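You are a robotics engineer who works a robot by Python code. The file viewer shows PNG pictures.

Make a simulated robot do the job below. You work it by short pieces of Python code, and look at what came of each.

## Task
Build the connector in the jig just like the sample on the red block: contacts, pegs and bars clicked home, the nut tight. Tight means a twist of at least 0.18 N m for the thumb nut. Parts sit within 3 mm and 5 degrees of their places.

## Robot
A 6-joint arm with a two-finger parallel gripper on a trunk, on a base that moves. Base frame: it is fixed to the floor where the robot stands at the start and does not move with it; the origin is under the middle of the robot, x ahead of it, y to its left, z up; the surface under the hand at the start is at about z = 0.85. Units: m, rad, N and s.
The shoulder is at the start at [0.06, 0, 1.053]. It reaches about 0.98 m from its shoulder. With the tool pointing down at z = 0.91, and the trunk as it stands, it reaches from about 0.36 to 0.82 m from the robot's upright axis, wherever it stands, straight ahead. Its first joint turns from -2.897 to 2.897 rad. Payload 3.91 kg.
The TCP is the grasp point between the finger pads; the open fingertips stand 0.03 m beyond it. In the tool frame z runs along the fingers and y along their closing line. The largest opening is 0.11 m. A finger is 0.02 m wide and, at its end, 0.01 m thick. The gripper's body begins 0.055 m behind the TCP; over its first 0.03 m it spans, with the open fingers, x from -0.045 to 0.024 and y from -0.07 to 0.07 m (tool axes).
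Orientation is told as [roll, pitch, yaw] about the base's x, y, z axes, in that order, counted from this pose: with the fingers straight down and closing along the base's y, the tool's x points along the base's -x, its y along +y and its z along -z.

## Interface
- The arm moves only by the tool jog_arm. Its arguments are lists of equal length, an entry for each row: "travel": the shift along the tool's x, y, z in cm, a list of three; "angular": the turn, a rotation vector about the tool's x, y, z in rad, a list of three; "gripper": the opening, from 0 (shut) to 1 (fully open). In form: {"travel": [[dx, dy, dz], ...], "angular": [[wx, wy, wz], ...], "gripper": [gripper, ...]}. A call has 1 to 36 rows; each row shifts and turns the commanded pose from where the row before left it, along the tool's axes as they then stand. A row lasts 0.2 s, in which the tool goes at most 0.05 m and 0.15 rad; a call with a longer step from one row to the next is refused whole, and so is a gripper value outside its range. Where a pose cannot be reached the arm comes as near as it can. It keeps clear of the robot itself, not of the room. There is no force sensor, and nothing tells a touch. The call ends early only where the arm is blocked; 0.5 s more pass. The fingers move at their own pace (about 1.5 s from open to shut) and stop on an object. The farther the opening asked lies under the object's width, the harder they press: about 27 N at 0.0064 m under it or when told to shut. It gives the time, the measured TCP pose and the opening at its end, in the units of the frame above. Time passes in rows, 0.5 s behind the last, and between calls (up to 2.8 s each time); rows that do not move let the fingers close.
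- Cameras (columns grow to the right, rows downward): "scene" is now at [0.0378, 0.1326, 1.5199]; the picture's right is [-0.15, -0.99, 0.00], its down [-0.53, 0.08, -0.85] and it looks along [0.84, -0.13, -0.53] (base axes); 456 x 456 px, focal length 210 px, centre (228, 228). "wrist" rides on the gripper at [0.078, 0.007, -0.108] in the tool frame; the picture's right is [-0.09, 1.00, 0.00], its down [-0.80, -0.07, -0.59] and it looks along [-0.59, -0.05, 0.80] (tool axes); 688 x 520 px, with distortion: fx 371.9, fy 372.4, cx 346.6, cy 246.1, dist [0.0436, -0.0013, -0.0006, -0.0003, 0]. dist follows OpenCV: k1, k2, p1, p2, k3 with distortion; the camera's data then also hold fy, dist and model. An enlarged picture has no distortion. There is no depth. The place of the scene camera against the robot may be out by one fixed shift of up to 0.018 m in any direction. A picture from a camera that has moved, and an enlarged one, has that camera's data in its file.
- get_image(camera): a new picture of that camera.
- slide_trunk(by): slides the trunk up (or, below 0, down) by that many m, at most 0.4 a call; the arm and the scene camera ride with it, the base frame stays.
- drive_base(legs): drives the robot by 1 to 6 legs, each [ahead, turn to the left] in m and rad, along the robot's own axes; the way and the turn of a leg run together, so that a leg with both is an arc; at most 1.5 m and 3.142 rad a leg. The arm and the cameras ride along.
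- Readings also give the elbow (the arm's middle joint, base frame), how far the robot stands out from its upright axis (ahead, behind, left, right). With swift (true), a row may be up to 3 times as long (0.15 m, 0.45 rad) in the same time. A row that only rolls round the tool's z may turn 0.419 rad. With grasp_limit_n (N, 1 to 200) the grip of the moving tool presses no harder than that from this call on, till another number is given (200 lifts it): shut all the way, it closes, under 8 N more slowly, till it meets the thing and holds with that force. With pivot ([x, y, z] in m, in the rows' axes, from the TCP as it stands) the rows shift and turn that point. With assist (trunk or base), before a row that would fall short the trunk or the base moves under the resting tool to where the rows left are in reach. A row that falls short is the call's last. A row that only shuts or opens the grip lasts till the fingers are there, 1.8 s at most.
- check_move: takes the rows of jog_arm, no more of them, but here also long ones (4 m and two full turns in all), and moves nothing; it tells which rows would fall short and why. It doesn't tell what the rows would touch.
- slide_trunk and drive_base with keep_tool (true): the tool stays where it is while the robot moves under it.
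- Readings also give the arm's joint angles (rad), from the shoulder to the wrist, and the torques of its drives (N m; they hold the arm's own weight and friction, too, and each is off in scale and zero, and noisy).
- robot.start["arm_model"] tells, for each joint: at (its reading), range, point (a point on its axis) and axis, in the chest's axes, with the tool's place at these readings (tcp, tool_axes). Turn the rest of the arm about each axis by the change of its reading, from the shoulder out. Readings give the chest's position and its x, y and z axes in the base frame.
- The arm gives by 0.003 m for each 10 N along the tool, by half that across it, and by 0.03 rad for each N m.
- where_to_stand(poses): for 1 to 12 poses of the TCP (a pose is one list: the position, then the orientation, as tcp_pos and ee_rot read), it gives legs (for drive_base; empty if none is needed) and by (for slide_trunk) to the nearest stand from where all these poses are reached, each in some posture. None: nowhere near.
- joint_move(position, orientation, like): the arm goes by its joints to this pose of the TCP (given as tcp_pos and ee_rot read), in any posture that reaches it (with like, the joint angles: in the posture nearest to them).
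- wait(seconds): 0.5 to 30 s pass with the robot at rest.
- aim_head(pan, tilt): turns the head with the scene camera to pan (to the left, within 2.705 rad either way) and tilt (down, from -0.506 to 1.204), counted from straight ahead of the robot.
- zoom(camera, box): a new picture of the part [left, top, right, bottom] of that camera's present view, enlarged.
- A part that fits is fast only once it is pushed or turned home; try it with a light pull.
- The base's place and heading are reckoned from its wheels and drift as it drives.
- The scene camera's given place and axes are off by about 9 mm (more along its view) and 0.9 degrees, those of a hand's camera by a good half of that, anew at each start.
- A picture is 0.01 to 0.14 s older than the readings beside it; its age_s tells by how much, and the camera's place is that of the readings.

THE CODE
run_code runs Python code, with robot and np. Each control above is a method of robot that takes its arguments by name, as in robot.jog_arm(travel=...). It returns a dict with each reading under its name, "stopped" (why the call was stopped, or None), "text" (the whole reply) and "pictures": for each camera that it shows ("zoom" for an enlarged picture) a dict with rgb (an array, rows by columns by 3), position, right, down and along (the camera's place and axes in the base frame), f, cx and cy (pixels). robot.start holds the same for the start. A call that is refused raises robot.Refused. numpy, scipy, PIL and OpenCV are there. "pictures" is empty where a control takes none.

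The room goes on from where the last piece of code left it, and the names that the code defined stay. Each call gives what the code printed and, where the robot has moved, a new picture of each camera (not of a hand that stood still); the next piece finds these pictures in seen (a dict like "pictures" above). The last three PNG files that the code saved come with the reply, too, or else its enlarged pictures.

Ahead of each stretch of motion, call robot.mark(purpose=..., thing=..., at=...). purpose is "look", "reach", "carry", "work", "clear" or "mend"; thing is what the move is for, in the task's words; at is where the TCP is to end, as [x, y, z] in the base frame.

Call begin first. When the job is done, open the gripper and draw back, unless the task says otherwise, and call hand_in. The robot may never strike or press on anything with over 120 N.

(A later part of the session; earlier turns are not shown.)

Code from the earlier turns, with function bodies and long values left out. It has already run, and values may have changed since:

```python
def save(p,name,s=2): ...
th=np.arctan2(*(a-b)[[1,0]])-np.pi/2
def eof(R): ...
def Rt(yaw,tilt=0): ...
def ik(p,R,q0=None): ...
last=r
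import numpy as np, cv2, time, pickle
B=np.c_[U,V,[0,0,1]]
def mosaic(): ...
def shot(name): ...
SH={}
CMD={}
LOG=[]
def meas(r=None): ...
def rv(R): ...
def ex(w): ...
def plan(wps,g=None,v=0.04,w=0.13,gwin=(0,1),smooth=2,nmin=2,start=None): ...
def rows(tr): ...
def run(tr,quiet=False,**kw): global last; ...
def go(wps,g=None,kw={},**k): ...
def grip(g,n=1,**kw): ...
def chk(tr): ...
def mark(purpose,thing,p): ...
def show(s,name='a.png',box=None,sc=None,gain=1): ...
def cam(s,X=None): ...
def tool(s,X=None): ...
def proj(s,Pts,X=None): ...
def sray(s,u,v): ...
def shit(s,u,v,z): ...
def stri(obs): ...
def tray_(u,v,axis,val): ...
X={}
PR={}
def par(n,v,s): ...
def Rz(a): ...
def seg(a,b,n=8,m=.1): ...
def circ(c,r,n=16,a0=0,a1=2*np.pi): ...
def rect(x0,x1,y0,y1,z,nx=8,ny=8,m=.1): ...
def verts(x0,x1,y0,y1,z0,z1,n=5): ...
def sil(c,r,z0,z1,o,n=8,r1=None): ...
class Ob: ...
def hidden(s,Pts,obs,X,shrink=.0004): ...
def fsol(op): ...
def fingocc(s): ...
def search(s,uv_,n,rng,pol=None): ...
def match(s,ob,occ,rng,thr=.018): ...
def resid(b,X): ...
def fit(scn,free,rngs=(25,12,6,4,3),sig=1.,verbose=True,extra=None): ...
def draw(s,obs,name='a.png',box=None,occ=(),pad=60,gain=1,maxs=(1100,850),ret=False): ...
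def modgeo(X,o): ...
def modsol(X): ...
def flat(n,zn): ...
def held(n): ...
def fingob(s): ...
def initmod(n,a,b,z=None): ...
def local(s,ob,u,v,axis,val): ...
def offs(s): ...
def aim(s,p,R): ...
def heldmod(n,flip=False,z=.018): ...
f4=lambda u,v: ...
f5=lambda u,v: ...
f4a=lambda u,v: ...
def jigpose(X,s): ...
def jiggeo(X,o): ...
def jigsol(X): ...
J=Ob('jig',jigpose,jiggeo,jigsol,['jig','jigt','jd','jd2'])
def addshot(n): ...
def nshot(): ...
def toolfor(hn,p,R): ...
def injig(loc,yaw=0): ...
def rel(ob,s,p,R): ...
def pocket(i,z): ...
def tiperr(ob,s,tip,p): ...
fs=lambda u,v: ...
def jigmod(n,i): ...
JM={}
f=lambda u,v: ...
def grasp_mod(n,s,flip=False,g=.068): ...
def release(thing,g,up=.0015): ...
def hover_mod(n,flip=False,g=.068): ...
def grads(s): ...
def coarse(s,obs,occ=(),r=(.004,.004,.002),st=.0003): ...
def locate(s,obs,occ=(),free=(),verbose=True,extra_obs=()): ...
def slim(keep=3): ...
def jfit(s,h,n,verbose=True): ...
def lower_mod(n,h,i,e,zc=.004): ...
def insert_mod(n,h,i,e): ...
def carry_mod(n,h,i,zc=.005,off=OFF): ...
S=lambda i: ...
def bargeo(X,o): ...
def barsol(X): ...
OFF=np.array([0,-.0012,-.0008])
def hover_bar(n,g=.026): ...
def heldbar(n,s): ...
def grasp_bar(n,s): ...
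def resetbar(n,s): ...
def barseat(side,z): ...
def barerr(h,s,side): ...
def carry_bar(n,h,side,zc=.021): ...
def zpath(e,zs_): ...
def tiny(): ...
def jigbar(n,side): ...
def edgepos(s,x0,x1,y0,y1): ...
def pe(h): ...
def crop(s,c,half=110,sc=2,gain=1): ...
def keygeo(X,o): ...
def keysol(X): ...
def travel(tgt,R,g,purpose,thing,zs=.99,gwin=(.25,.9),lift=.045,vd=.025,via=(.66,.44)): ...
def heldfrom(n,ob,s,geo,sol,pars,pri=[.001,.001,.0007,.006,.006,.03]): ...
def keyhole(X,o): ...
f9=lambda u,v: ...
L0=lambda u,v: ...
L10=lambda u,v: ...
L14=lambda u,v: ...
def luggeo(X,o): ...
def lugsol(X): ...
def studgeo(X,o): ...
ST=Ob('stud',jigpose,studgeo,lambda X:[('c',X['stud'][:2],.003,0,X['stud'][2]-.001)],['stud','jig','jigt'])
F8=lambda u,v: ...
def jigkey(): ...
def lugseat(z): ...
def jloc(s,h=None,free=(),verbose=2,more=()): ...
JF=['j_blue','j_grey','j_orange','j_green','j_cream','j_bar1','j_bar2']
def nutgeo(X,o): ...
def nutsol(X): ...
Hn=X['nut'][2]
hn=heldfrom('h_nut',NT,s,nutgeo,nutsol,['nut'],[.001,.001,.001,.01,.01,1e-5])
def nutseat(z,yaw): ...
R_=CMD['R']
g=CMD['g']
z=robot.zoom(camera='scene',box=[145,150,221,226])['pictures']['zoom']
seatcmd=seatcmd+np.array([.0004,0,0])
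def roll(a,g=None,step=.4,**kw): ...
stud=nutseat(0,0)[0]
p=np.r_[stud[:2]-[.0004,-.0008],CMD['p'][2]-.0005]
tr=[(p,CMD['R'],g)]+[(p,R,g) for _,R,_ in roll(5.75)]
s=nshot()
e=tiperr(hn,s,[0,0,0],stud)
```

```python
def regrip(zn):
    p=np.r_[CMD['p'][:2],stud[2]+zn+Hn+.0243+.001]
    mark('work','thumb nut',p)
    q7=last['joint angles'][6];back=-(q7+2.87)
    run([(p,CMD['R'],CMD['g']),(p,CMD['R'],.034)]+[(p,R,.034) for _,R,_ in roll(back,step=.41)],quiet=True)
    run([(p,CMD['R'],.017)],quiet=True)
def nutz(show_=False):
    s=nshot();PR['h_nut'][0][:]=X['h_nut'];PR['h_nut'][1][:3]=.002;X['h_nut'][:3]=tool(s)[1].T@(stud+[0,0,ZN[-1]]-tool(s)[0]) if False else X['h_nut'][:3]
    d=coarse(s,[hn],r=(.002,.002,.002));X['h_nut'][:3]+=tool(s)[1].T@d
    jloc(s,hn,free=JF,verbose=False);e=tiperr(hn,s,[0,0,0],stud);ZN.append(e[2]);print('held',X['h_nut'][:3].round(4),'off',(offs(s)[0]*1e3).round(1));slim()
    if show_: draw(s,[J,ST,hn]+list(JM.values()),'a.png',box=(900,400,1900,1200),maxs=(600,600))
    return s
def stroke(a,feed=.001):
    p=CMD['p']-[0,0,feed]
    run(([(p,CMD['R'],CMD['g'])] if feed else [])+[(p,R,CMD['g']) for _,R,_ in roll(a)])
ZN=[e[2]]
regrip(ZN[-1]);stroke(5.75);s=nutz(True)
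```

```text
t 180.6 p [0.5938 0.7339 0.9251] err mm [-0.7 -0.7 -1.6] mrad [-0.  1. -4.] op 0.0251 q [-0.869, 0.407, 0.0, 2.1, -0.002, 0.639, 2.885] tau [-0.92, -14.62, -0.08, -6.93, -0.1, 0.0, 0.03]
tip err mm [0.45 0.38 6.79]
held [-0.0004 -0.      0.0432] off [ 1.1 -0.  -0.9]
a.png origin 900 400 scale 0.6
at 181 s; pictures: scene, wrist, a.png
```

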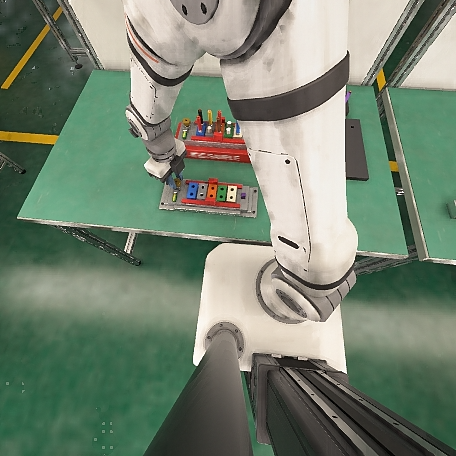

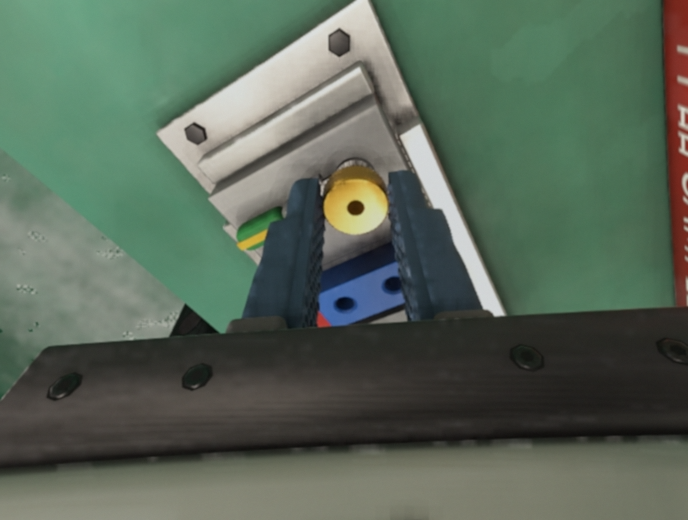

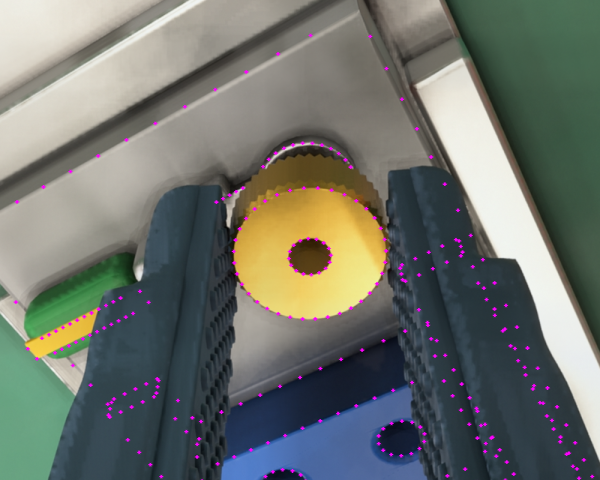

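```python
for k in range(2):
    regrip(ZN[-1]);stroke(5.75);s=nutz(k==1)
    if abs(last['joint torques'][6])>.2: break
print(np.round(ZN,4))
```

```text
t 189.4 p [0.5957 0.7332 0.9247] err mm [ 1.2 -1.4 -1.3] mrad [0. 1. 0.] op 0.0248 q [-0.867, 0.407, 0.0, 2.1, 0.0, 0.637, 2.875] tau [-0.38, -14.62, 0.29, -6.78, 0.06, 0.01, 0.0]
tip err mm [0.43 0.37 5.8 ]
held [-0.0002  0.      0.0435] off [ 1.1 -0.2 -0.9]
t 198.2 p [0.5957 0.7324 0.9232] err mm [ 1.2 -2.2 -1.8] mrad [-4.  2. -1.] op 0.025 q [-0.867, 0.41, 0.0, 2.098, 0.0, 0.635, 2.88] tau [-0.07, -14.57, 0.16, -6.89, 0.11, 0.02, 0.02]
tip err mm [0.55 0.45 5.12]
held [-0.0003 -0.      0.0435] off [ 1.2  0.  -0.5]
a.png origin 900 400 scale 0.6
[0.0075 0.0068 0.0058 0.0051]
at 198 s; pictures: scene, wrist, a.png
```

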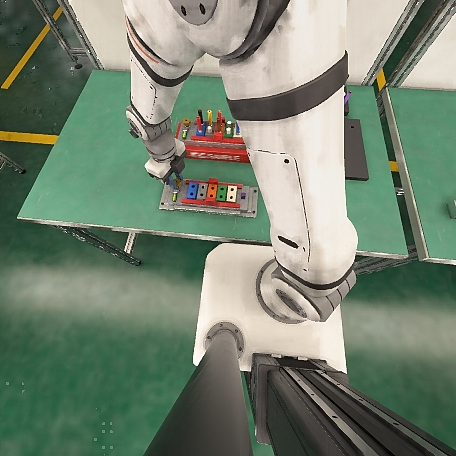

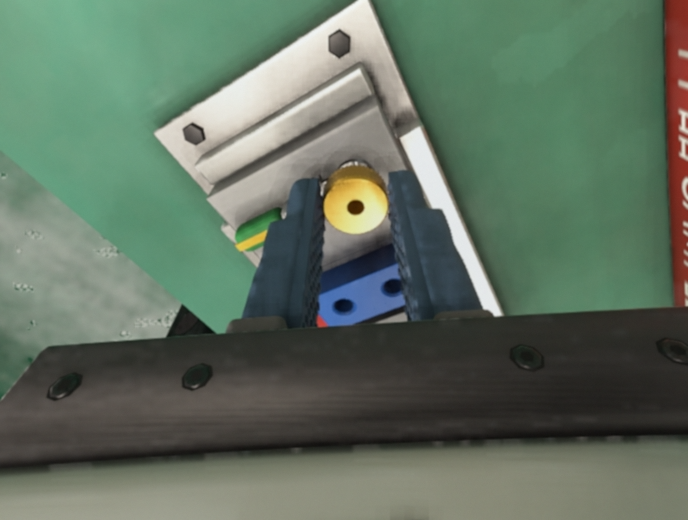

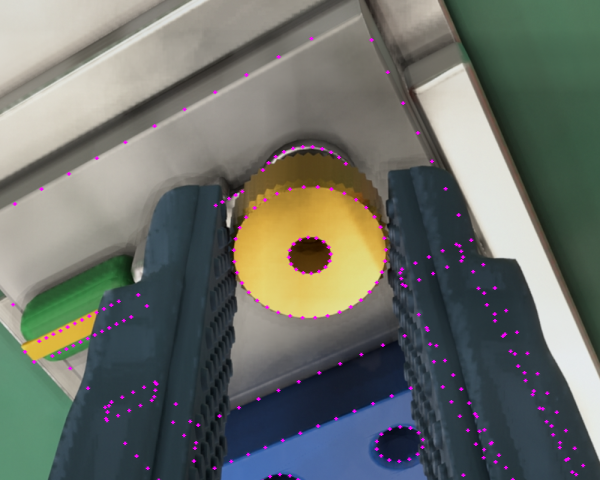

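```python
def tq(n=6):
    return last['joint torques'][6]
def stroke_chk(parts=2,tot=5.75):
    for k in range(parts):
        stroke(tot/parts,feed=.0008 if k==0 else 0)
        if abs(tq())>.17: return True
    return False
regrip(ZN[-1]-.0002);hit_=stroke_chk(2);s=nutz(True);print(hit_)
```

```text
t 205.6 p [0.5947 0.7335 0.9235] err mm [ 0.2 -1.1 -0.8] mrad [ 1. -1. -2.] op 0.0249 q [-0.867, 0.408, 0.0, 2.103, 0.0, 0.63, 0.009] tau [-0.48, -15.57, 0.48, -6.63, 0.01, -0.07, 0.04]
t 208.2 p [0.5953 0.7342 0.9234] err mm [ 0.8 -0.4 -0.9] mrad [0. 3. 1.] op 0.0249 q [-0.867, 0.412, 0.0, 2.1, 0.002, 0.634, 2.878] tau [-0.12, -16.03, 0.26, -7.23, -0.09, -0.18, 0.09]
tip err mm [0.29 0.37 4.43]
held [-0.0001  0.      0.0428] off [ 0.9 -0.3 -1.2]
a.png origin 900 400 scale 0.6
False
at 208 s; pictures: scene, wrist, a.png
```

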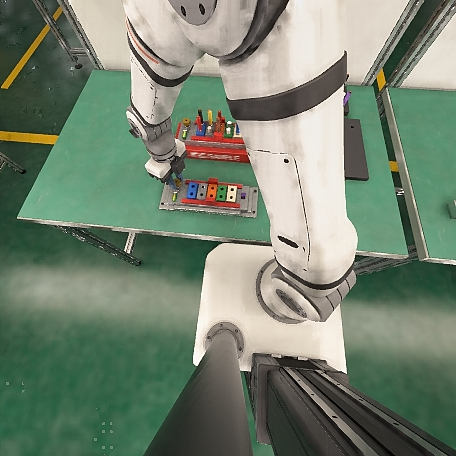

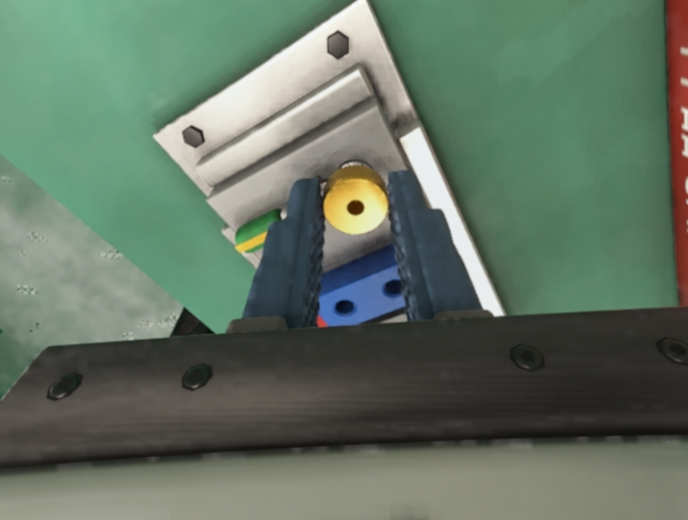

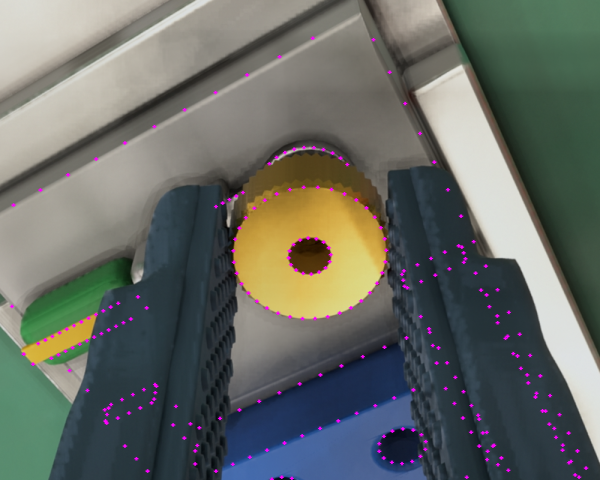

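```python
regrip(ZN[-1]+.0002);hit_=stroke_chk(3);s=nutz(True);print(hit_)
z=robot.zoom(camera='scene',box=[145,150,221,226])['pictures']['zoom'];save(z['rgb'][60:330,50:320].copy(),'b.png',2.5)
```

```text
t 215.3 p [0.5947 0.7343 0.9229] err mm [ 0.2 -0.3 -1.1] mrad [-1. -1.  6.] op 0.0249 q [-0.867, 0.408, 0.0, 2.1, -0.003, 0.632, -0.953] tau [-0.45, -14.9, 0.29, -6.9, -0.15, 0.06, 0.22]
tip err mm [ 0.12 -0.99  4.05]
held [-0.0002 -0.      0.0438] off [ 0.5 -1.9 -0.3]
a.png origin 900 400 scale 0.6
True
at 215 s; pictures: scene, wrist, a.png, b.png
```

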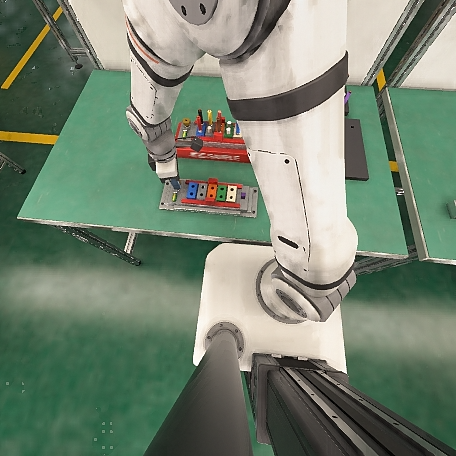

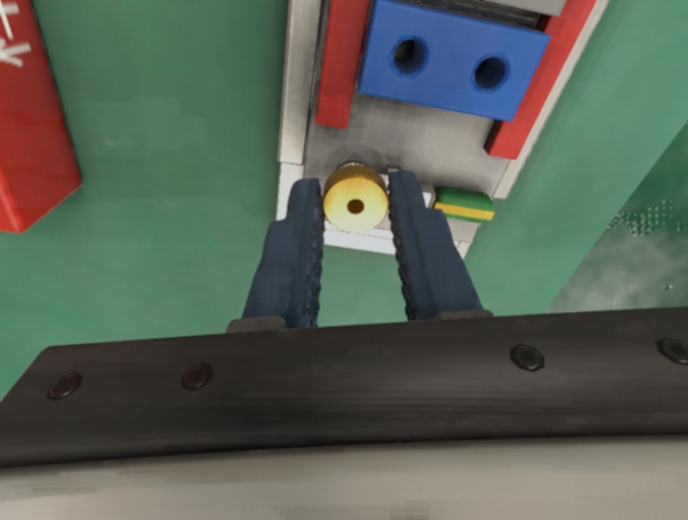

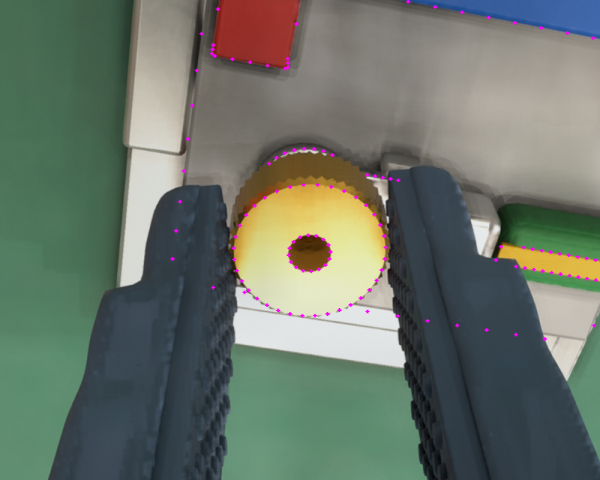

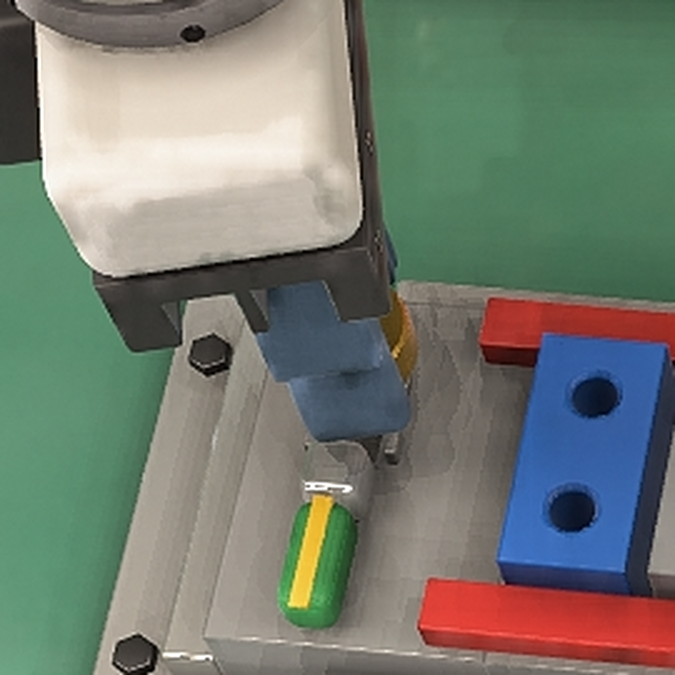

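```python
base7=[l['tau'][6] for l in LOG[:-1]];print(np.mean(base7),np.std(base7))
mark('work','thumb nut',CMD['p'])
run(roll(.3,step=.15));tiny()
print(robot.get_image(camera='wrist').keys())
```

```text
0.045000000000000005 0.043325319771853193
t 216.4 p [0.5947 0.7344 0.9224] err mm [ 0.2 -0.2 -1.6] mrad [-1. -1. -2.] op 0.0246 q [-0.869, 0.41, 0.0, 2.101, -0.003, 0.632, -0.644] tau [-0.13, -14.59, -0.03, -7.03, 0.04, 0.2, -0.01]
dict_keys(['stopped', 'text', 'taken', 'pictures'])
at 216 s; pictures: scene, wrist, t.png
```

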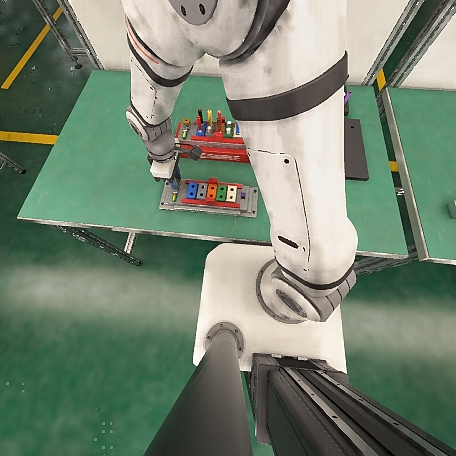

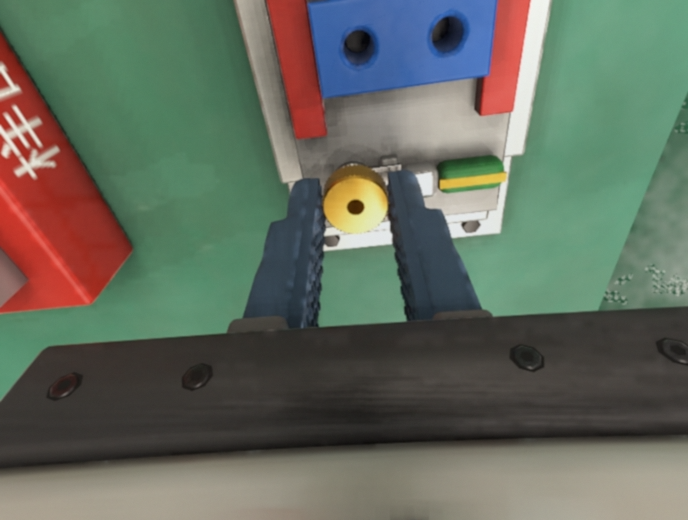

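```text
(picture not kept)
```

```python
sa=list(SH.values())[-1];sb=nutz()
def knurl(s,sc=3.2):
    c=s['im'][620:800,1260:1570];c=(255*(c/255.)**(1/1.3)).astype(np.uint8);return cv2.resize(c,None,fx=sc,fy=sc,interpolation=cv2.INTER_CUBIC)
save(np.vstack([knurl(sa),knurl(sb)]),'a.png',1)
```

```text
tip err mm [-0.02 -1.07  4.4 ]
held [-0.0002  0.      0.0432] off [ 0.3 -2.1 -0.6]
at 216 s; pictures: a.png
```

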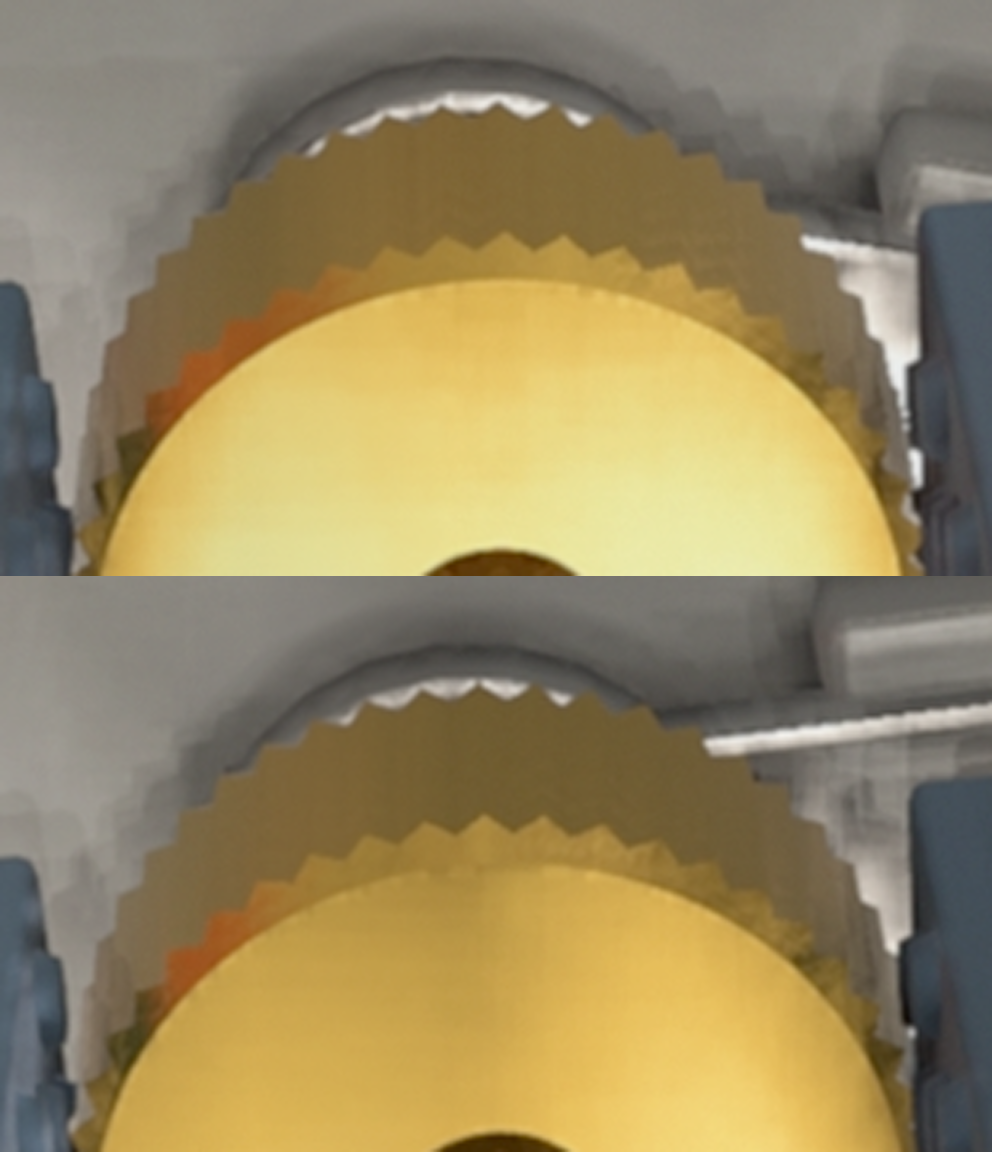

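```python
mark('work','thumb nut',CMD['p'])
for k in range(3):
    run([(CMD['p'],CMD['R']@ex([0,0,.07]),0.0)])
sc_=nutz();save(np.vstack([knurl(sb),knurl(sc_)]),'a.png',.8)
```

```text
t 217.0 p [0.5949 0.7342 0.9236] err mm [ 0.3 -0.4 -0.4] mrad [-3. -2.  5.] op 0.0244 q [-0.869, 0.41, 0.0, 2.1, -0.003, 0.632, -0.581] tau [-0.13, -15.12, 0.0, -6.78, 0.09, -0.02, 0.27]
t 217.4 p [0.5948 0.7343 0.9236] err mm [ 0.3 -0.3 -0.4] mrad [-3. -3. 16.] op 0.0247 q [-0.869, 0.41, 0.0, 2.1, -0.003, 0.632, -0.52] tau [-0.41, -14.86, 0.22, -6.7, 0.13, 0.01, 0.35]
t 218.0 p [0.5949 0.7343 0.9236] err mm [ 0.4 -0.3 -0.4] mrad [-1. -2.  9.] op 0.0246 q [-0.869, 0.41, 0.0, 2.1, -0.003, 0.632, -0.445] tau [-0.2, -15.3, -0.13, -6.79, 0.19, 0.03, 0.26]
tip err mm [-0.16 -1.2   4.21]
held [-0.0001  0.0001  0.0431] off [ 0.2 -2.  -0.9]
at 218 s; pictures: scene, wrist, a.png
```

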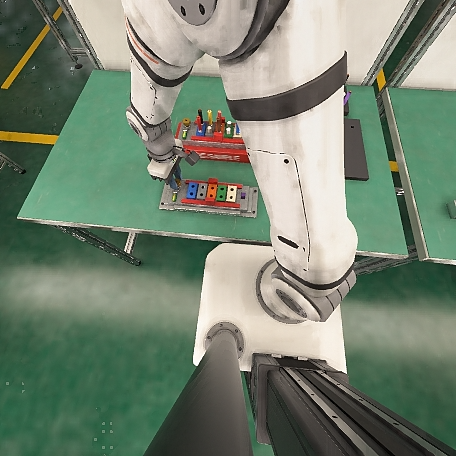

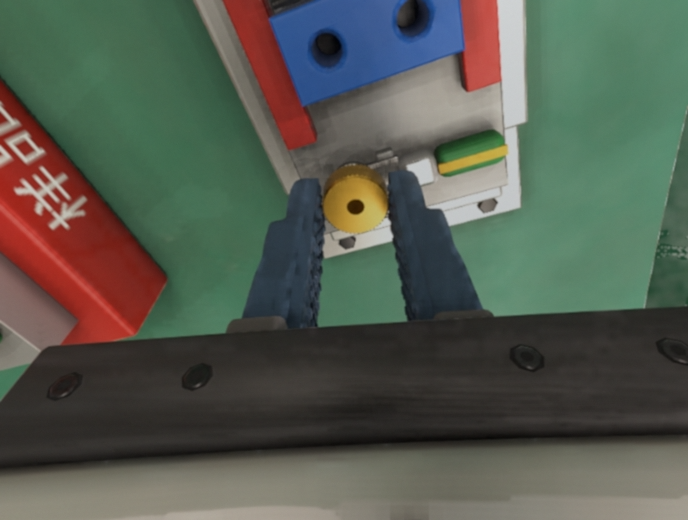

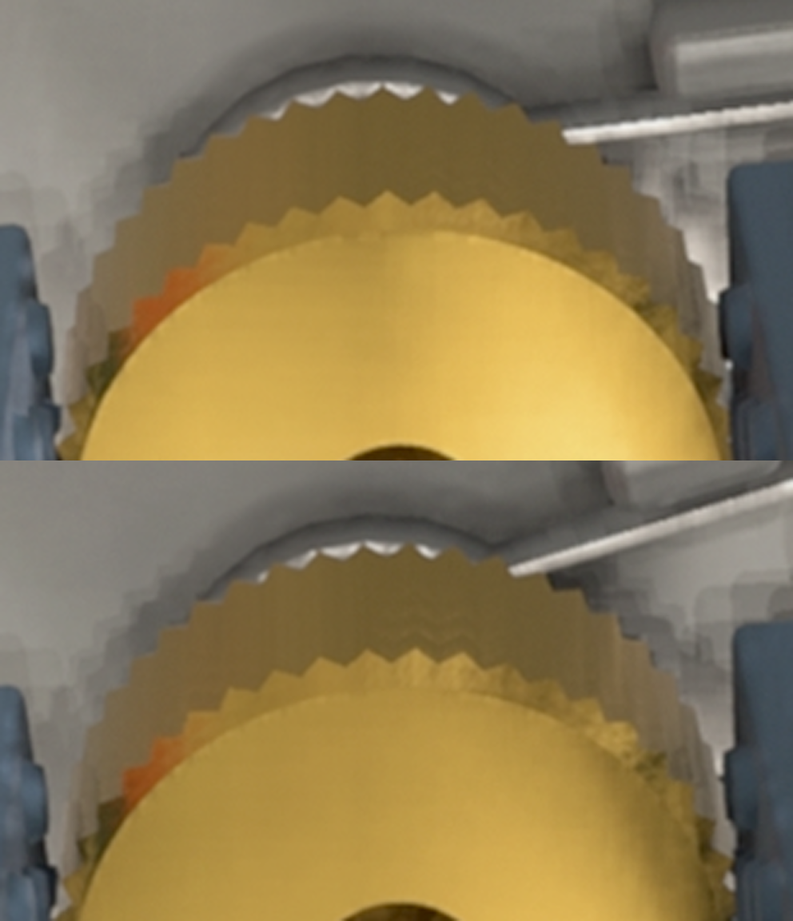

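```python
show(S(1),'a.png',(1150,920,1900,1330),sc=1.6)
show(S(10),'b.png',(0,450,800,1400),sc=1.0)
zr=robot.zoom(camera='scene',box=[288,55,364,131])['pictures']['zoom'];save(zr,'c.png',2.2)
```

```text
a.png origin 1150 920 scale 1.6
b.png origin 0 450 scale 1.0
at 218 s; pictures: a.png, b.png, c.png
```

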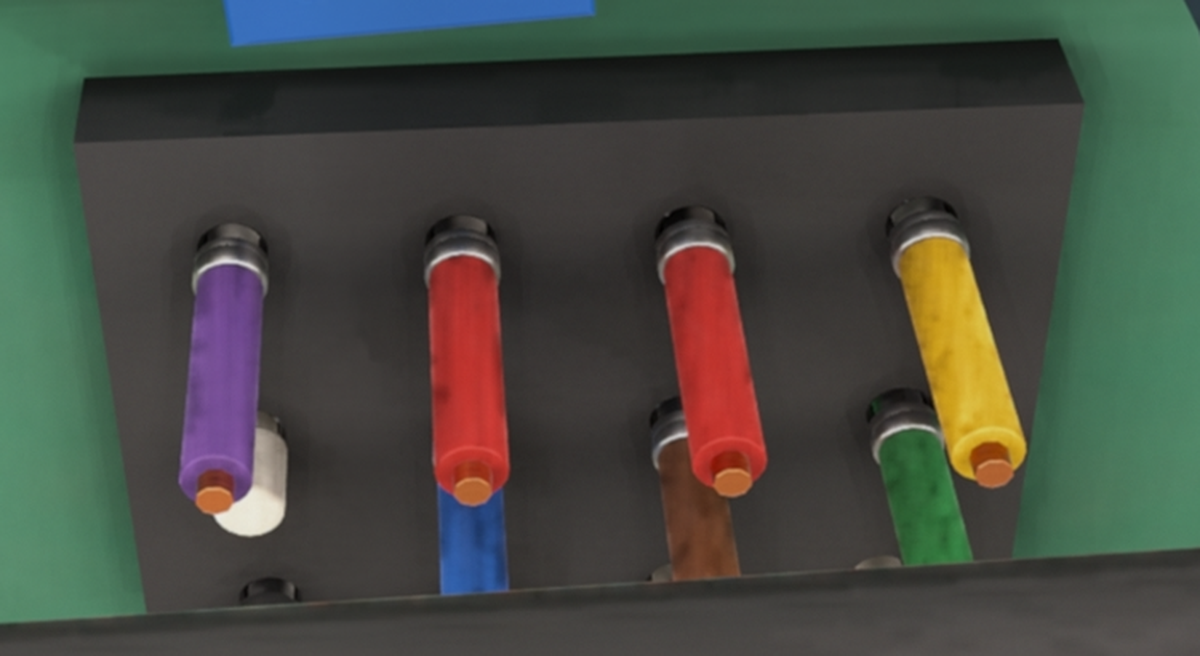

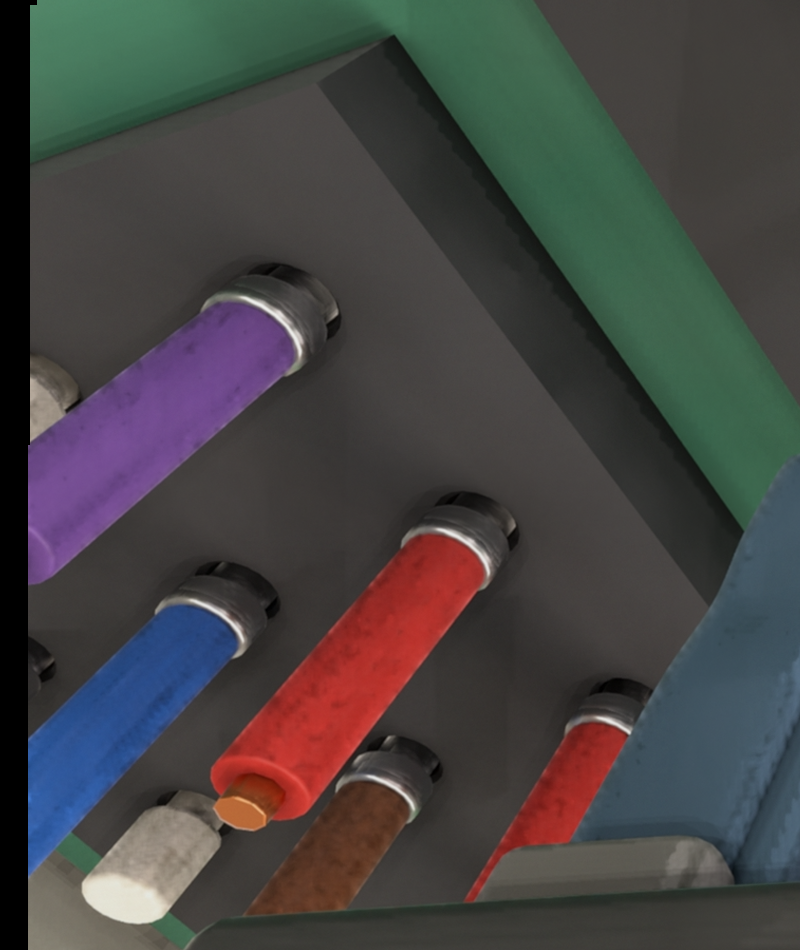

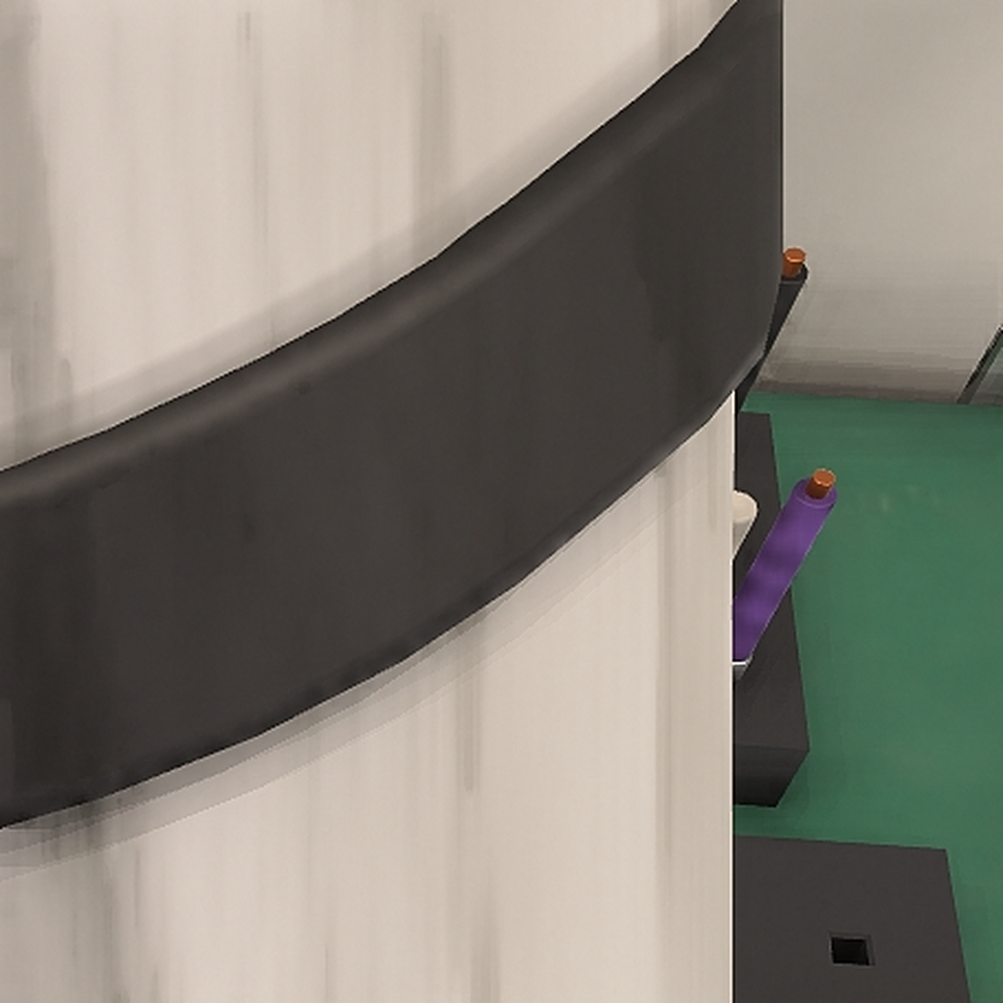

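```python
A1=lambda u,v:(1150+u/1.6,920+v/1.6);A10=lambda u,v:(u,450+v)
print('red tip',stri([(S(1),*A1(472,490)),(S(10),*A10(241,813))]))
print('rack corner',stri([(S(1),*A1(76,143)),(S(10),*A10(319,84))]),stri([(S(1),*A1(85,79)),(S(10),*A10(395,37))]))
print('peg top (back row) at z',[shit(S(10),*A10(124,897),z).round(4) for z in(.89,.895,.9)])
print('peg3 top',[shit(S(1),*A1(250,512),z).round(4) for z in(.89,.895,.9)])
zt_=stri([(S(1),*A1(472,490)),(S(10),*A10(241,813))])[0][2]
for q in[(214,499),(472,490),(733,481),(994,472)]: print(shit(S(1),*A1(*q),zt_).round(4))
print('FL',shit(S(1),*A1(1083,102),.872))
```

```text
red tip (array([0.9952, 0.2147, 0.9275]), [0.3, 0.7])
rack corner (array([0.9689, 0.1512, 0.8662]), [0.3, 0.8]) (array([0.9682, 0.1512, 0.8487]), [0.2, 0.5])
peg top (back row) at z [array([1.0813, 0.2487, 0.89  ]), array([1.0733, 0.2451, 0.895 ]), array([1.0653, 0.2416, 0.9   ])]
peg3 top [array([1.0358, 0.174 , 0.89  ]), array([1.0306, 0.1748, 0.895 ]), array([1.0254, 0.1756, 0.9   ])]
[0.9935 0.1749 0.9275]
[0.9951 0.2148 0.9275]
[0.9966 0.2548 0.9275]
[0.9982 0.2947 0.9275]
FL [0.97091351 0.31896783 0.872     ]
at 218 s; pictures: none, as the robot has not moved
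```

```python
src=r'''
def congeo(X,o):
    r,zs,rt,zt,rc,zc=X['con'];a=np.arctan2(o[1],o[0])
    return sil((0,0),r,zc+.003,zs-.002,o,14)+[circ((0,0,zt),rt,12),circ((0,0,zs),r,10,a+2.0,a+2*np.pi-2.0+.2),circ((0,0,zc),r,7,a-1.1,a+1.4)]+sil((0,0),rc,.001,zc-.001,o,3)
def consol(X):
    r,zs,rt,zt,rc,zc=X['con'];return [('c',(0,0),r,0,zs),('c',(0,0),rt,0,zt),('c',(0,0),rc,0,zc)]
def peggeo(X,o):
    r,h,rt=X['peg'];a=np.arctan2(o[1],o[0])
    return sil((0,0),r,.002,h-.002,o,9)+[circ((0,0,h),rt,12,a+1.7,a+2*np.pi-1.7+.2),circ((0,0,0),r-.0003,9,a-1.2,a+1.5)]
def pegsol(X): return [('c',(0,0),X['peg'][0],0,X['peg'][1])]
def rackpose(X,s): return X['rack'][:3].copy(),Rz(X['rack'][3])
def rackgeo(X,o):
    w,l=X['rackd'][:2];return [seg((0,0,0),(0,w,0),24,.03),seg((0,0,0),(l,0,0),20,.03),seg((0,w,0),(l,w,0),20,.03),seg((l,0,0),(l,w,0),24,.03),seg((0,0,-X['rackd'][2]),(0,w,-X['rackd'][2]),24,.03)]
RK=Ob('rack',rackpose,rackgeo,lambda X:[('b',(0,0,-.017),(X['rackd'][1],X['rackd'][0],0))],['rack','rackd'])
def rackitem(n,row,col,peg):
    par('r_'+n,[.0255+.045*row,.025+.04*col,0,0],[.001,.001,.015,.015]);zn='zpeg' if peg else 'zcon'
    def pose(X,s):
        p,R=rackpose(X,s);h=X['r_'+n];return p+R@np.array([h[0],h[1],X[zn][0]]),R@ex([h[2],h[3],0])
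    return Ob('r_'+n,pose,peggeo if peg else congeo,pegsol if peg else consol,['r_'+n,'rack',zn,'peg' if peg else 'con'])
'''
open('lib10.py','w').write(src);exec(src)
par('rack',[.969,.1512,.8665,-.025],[.002,.002,.002,.02]);par('rackd',[.17,.14,.0175],.003)
par('con',[.005,.051,.0025,.0555,.0057,.005],[.0005,.003,.0005,.003,.0005,.002]);par('peg',[.006,.016,.0052],[.001,.003,.001]);par('zcon',[.0055],.0005);par('zpeg',[.0055],.003)
RI={}
for row,names in enumerate([['purple','red1','red2','yellow'],['peg3','blue','brown','green'],['black1','black2','peg2','peg1']]):
    for col,n in enumerate(names): RI[n]=rackitem(n,row,col,n.startswith('peg'))
RS=list(RI.values())
fit([(S(i),[RK],RS) for i in(1,2,10,11)],['rack','rackd'],rngs=(14,8,5,3))
fit([(S(i),RS,[RK]) for i in(1,2,10)],['con','zcon']+['r_'+n for n in('purple','red1','red2','yellow','blue','brown','green')],rngs=(12,8,5,3),verbose=False)
print(X['con'],X['zcon'],[(n,(X['r_'+n]*1e3).round(1).tolist()) for n in RI])
draw(S(1),RS+[RK],'a.png',box=(1150,920,1900,1330),maxs=(1100,900));draw(S(10),RS+[RK],'b.png',box=(0,450,800,1400),maxs=(900,900))
```

```text
rack [967.77, 150.98, 867.75, -39.61] +- [0.11, 0.06, 0.14, 0.58]
rackd [169.62, 139.76, 18.76] +- [0.15, 0.23, 0.07]
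s1/rack:79,0.37 s2/rack:45,0.40 s10/rack:29,0.31 s11/rack:25,3.18
[0.00583286 0.05001299 0.00298435 0.05432691 0.00649774 0.00442455] [0.00541089] [('purple', [25.3, 24.9, 0.4, -5.2]), ('red1', [25.2, 64.8, 0.3, -2.7]), ('red2', [25.2, 104.8, 0.9, -4.5]), ('yellow', [23.9, 144.5, -4.7, 19.5]), ('peg3', [70.5, 25.0, 0.0, 0.0]), ('blue', [70.2, 64.9, -0.0, -0.3]), ('brown', [70.2, 104.9, 2.7, -4.2]), ('green', [70.2, 144.9, 2.1, -0.9]), ('black1', [115.5, 25.0, 0.0, 0.0]), ('black2', [115.5, 65.0, 0.0, 0.0]), ('peg2', [115.5, 105.0, 0.0, 0.0]), ('peg1', [115.5, 145.0, 0.0, 0.0])]
a.png origin 1150 920 scale 1.467
b.png origin 0 450 scale 0.947
at 218 s; pictures: a.png, b.png
```

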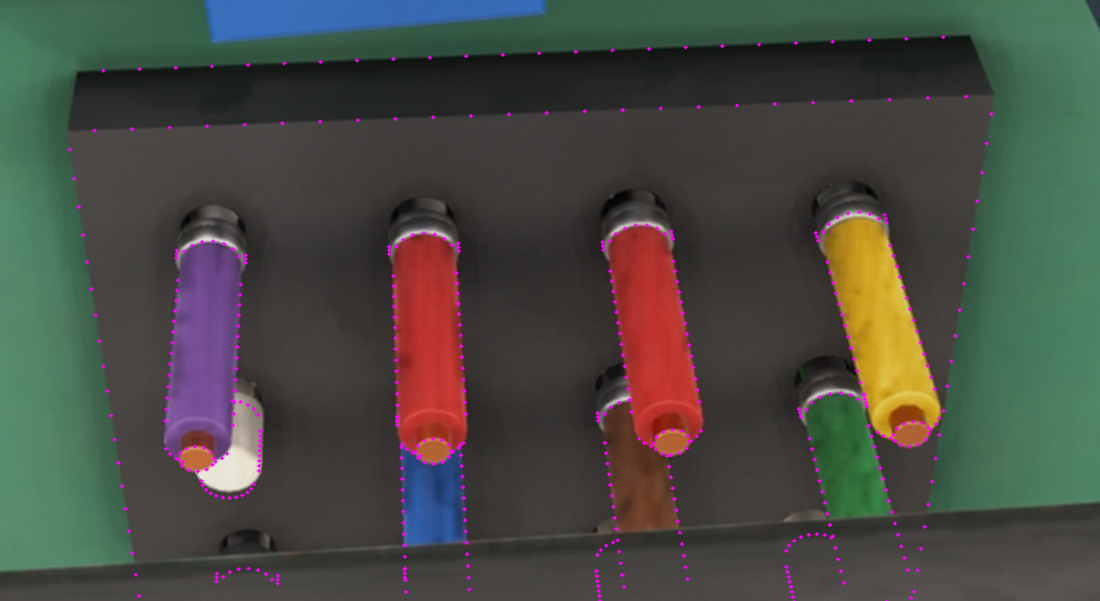

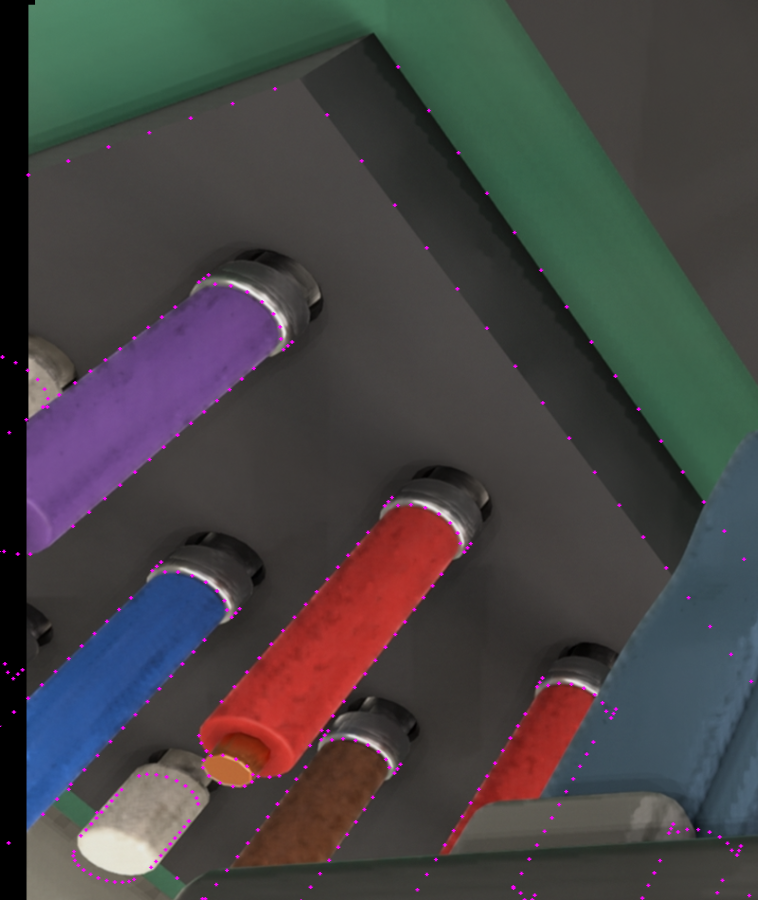

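```python
for q in[(812,404),(850,400),(878,410),(900,445),(925,487),(975,493),(1010,545),(1060,640),(1100,700)]:
    t=tray_(500+q[0]/.611,q[1]/.611,0,.009);print(q,'thick',round((t[1]-.0382)*1e3,1),'z',round(t[2]*1e3,1))
fit([(S(i),RS,[RK]) for i in(1,2,10)],['peg','zpeg','r_peg2','r_peg3'],rngs=(12,8,5,3))
chest=B.T@np.array(last['chest position']);print(chest)
def ikq(p,R):
    Rb=Rz(-(last['robot x, y, heading'][2]-th));return ik(Rb@(p-chest),Rb@R)
for n,tl in[('peg1',.27),('peg2',.27),('peg3',.15),('black1',.36),('black2',.33),('blue',.12),('brown',.1),('red1',0)]:
    p,_=RI[n].pose(X,None);R=Rt(-.04-.0,tl);zz=.0055 if n.startswith('peg') else .033
    tcp=p+[0,0,zz]-R[:,2]*.032
    print(n,tcp.round(3),[ (ikq(tcp+[0,0,dz],R)[0][[1,3,5]].round(2).tolist()) for dz in(0,.035,.06)])
tiny()
```

```text
(812, 404) thick 1.7 z 32.8
(850, 400) thick 7.6 z 33.1
(878, 410) thick 10.6 z 28.9
(900, 445) thick 10.2 z 17.6
(925, 487) thick 9.6 z 5.8
(975, 493) thick 15.1 z 3.4
(1010, 545) thick 14.5 z -8.6
(1060, 640) thick 12.4 z -25.9
(1100, 700) thick 12.0 z -34.8
peg [6.51, 15.07, 6.24] +- [0.04, 0.2, 0.15]
zpeg [3.98] +- [0.48]
r_peg2 [115.34, 105.0, -0.64, 0.6] +- [0.69, 0.35, 10.53, 13.72]
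r_peg3 [70.14, 25.05, 5.42, 2.9] +- [0.5, 0.13, 11.08, 14.44]
s1/r_purple:60,0.27 s1/r_red1:60,0.28 s1/r_red2:59,0.14 s1/r_yellow:59,0.26 s1/r_peg3:26,0.11 s1/r_blue:19,0.35 s1/r_brown:19,0.10 s1/r_green:26,0.27 s2/r_purple:40,0.33 s2/r_red1:39,0.13 s2/r_red2:36,0.21 s2/r_peg3:8,0.54 s2/r_blue:3,0.37 s2/r_brown:5,0.45 s10/r_purple:35,0.13 s10/r_red1:58,0.26 s10/r_peg3:2,1.65 s10/r_blue:32,0.07 s10/r_brown:24,0.07 s10/r_peg2:30,0.08
[0.2467398  0.39797547 1.0516    ]
peg1 [1.08  0.292 0.908] [[1.07, 0.88, 0.92], [1.04, 0.86, 0.98], [1.02, 0.83, 1.03]]
peg2 [1.079 0.252 0.908] [[1.09, 0.84, 0.94], [1.06, 0.82, 1.0], [1.04, 0.79, 1.05]]
peg3 [1.034 0.173 0.909] [[1.09, 0.84, 1.07], [1.05, 0.81, 1.13], [1.04, 0.78, 1.18]]
black1 [1.073 0.172 0.936] [[1.06, 0.85, 0.89], [1.03, 0.81, 0.96], [1.01, 0.77, 1.01]]
black2 [1.075 0.212 0.936] [[1.04, 0.87, 0.9], [1.01, 0.83, 0.97], [1.0, 0.8, 1.02]]
blue [1.037 0.213 0.938] [[1.05, 0.84, 1.14], [1.02, 0.79, 1.21], [1.01, 0.75, 1.27]]
brown [1.039 0.253 0.938] [[1.03, 0.86, 1.15], [1.01, 0.82, 1.22], [0.99, 0.78, 1.27]]
red1 [0.996 0.215 0.938] [[0.98, 0.96, 1.2], [0.95, 0.92, 1.27], [0.94, 0.88, 1.32]]
at 218 s; pictures: t.png
```

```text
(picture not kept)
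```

```python
par('j_nut',[X['stud'][0],X['stud'][1],.004,0,0,0],[.0005,.0005,.002,.01,.01,1e-5])
JM['nut']=Ob('j_nut',lambda X,s:(lambda pR:(pR[0]+pR[1]@X['j_nut'][:3],pR[1]@ex(X['j_nut'][3:])))(jigpose(X,s)),nutgeo,nutsol,['j_nut','jig','jigt','nut'])
mark('clear','thumb nut',CMD['p']+[0,0,.04])
run([(CMD['p'],CMD['R']@ex([0,0,-.01]),0.0),(CMD['p'],CMD['R']@ex([0,0,-.01]),.035)],quiet=True)
TILT=dict(peg1=.27,peg2=.27,peg3=.15,black1=.36,black2=.33,blue=.12,brown=.1,red1=0,red2=0,yellow=0)
RL=list(RI)
def ispeg(n): return n.startswith('peg')
def pickpose(n):
    p,_=RI[n].pose(X,None);tl=TILT[n];R=Rt(-.4,tl)
    zz=(.003+.01*np.sin(tl)) if ispeg(n) else .032
    return p+[0,0,zz]-R[:,2]*.0325,R
def label(n): return 'white peg' if ispeg(n) else n.rstrip('12')+' contact'
def hover_item(n,lift=.05,zs=1.0):
    p,R=pickpose(n);tgt=np.r_[p[:2],.977];p0=CMD['p'].copy();Rm=CMD['R']@ex(rv(CMD['R'].T@R)*.6)
    tr=plan([(p0+[0,0,lift],None,.025),([.68,.43,zs],Rm),(tgt+[-.04,.01,.015],R),(tgt-OFF,None,.025)],g=.024,gwin=(.25,.9))
    mark('reach',label(n),tgt);run(tr);s=nshot();obs=[RI[k] for k in RL]+[RK]
    locate(s,obs,verbose=False);fit([(s,obs)],['d_'+s['name'],'r_'+n],rngs=(8,5,3),verbose=False);print('r',(X['r_'+n]*1e3).round(1),'d',(s['d']*1e3).round(1))
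    draw(s,obs,'a.png',box=(700,100,2100,1300),maxs=(800,700));slim();return s
s=hover_item('peg1')
z=robot.zoom(camera='scene',box=[155,105,265,225])['pictures']['zoom'];save(z,'b.png',2.3)
```

```text
t 223.9 p [1.0812 0.295  0.9768] err mm [ 0.3 -0.9 -1. ] mrad [-2.  2.  2.] op 0.0249 q [0.106, 1.026, 0.0, 0.791, -0.087, 1.068, 0.319] tau [-0.8, -26.62, 0.17, -9.5, -0.17, -0.33, 0.05]
r [114.7 145.3  16.5  34.1] d [-0.9  1.4 -0.7  0.8  1.2  2.3]
a.png origin 700 100 scale 0.571
at 224 s; pictures: scene, wrist, a.png, b.png
```

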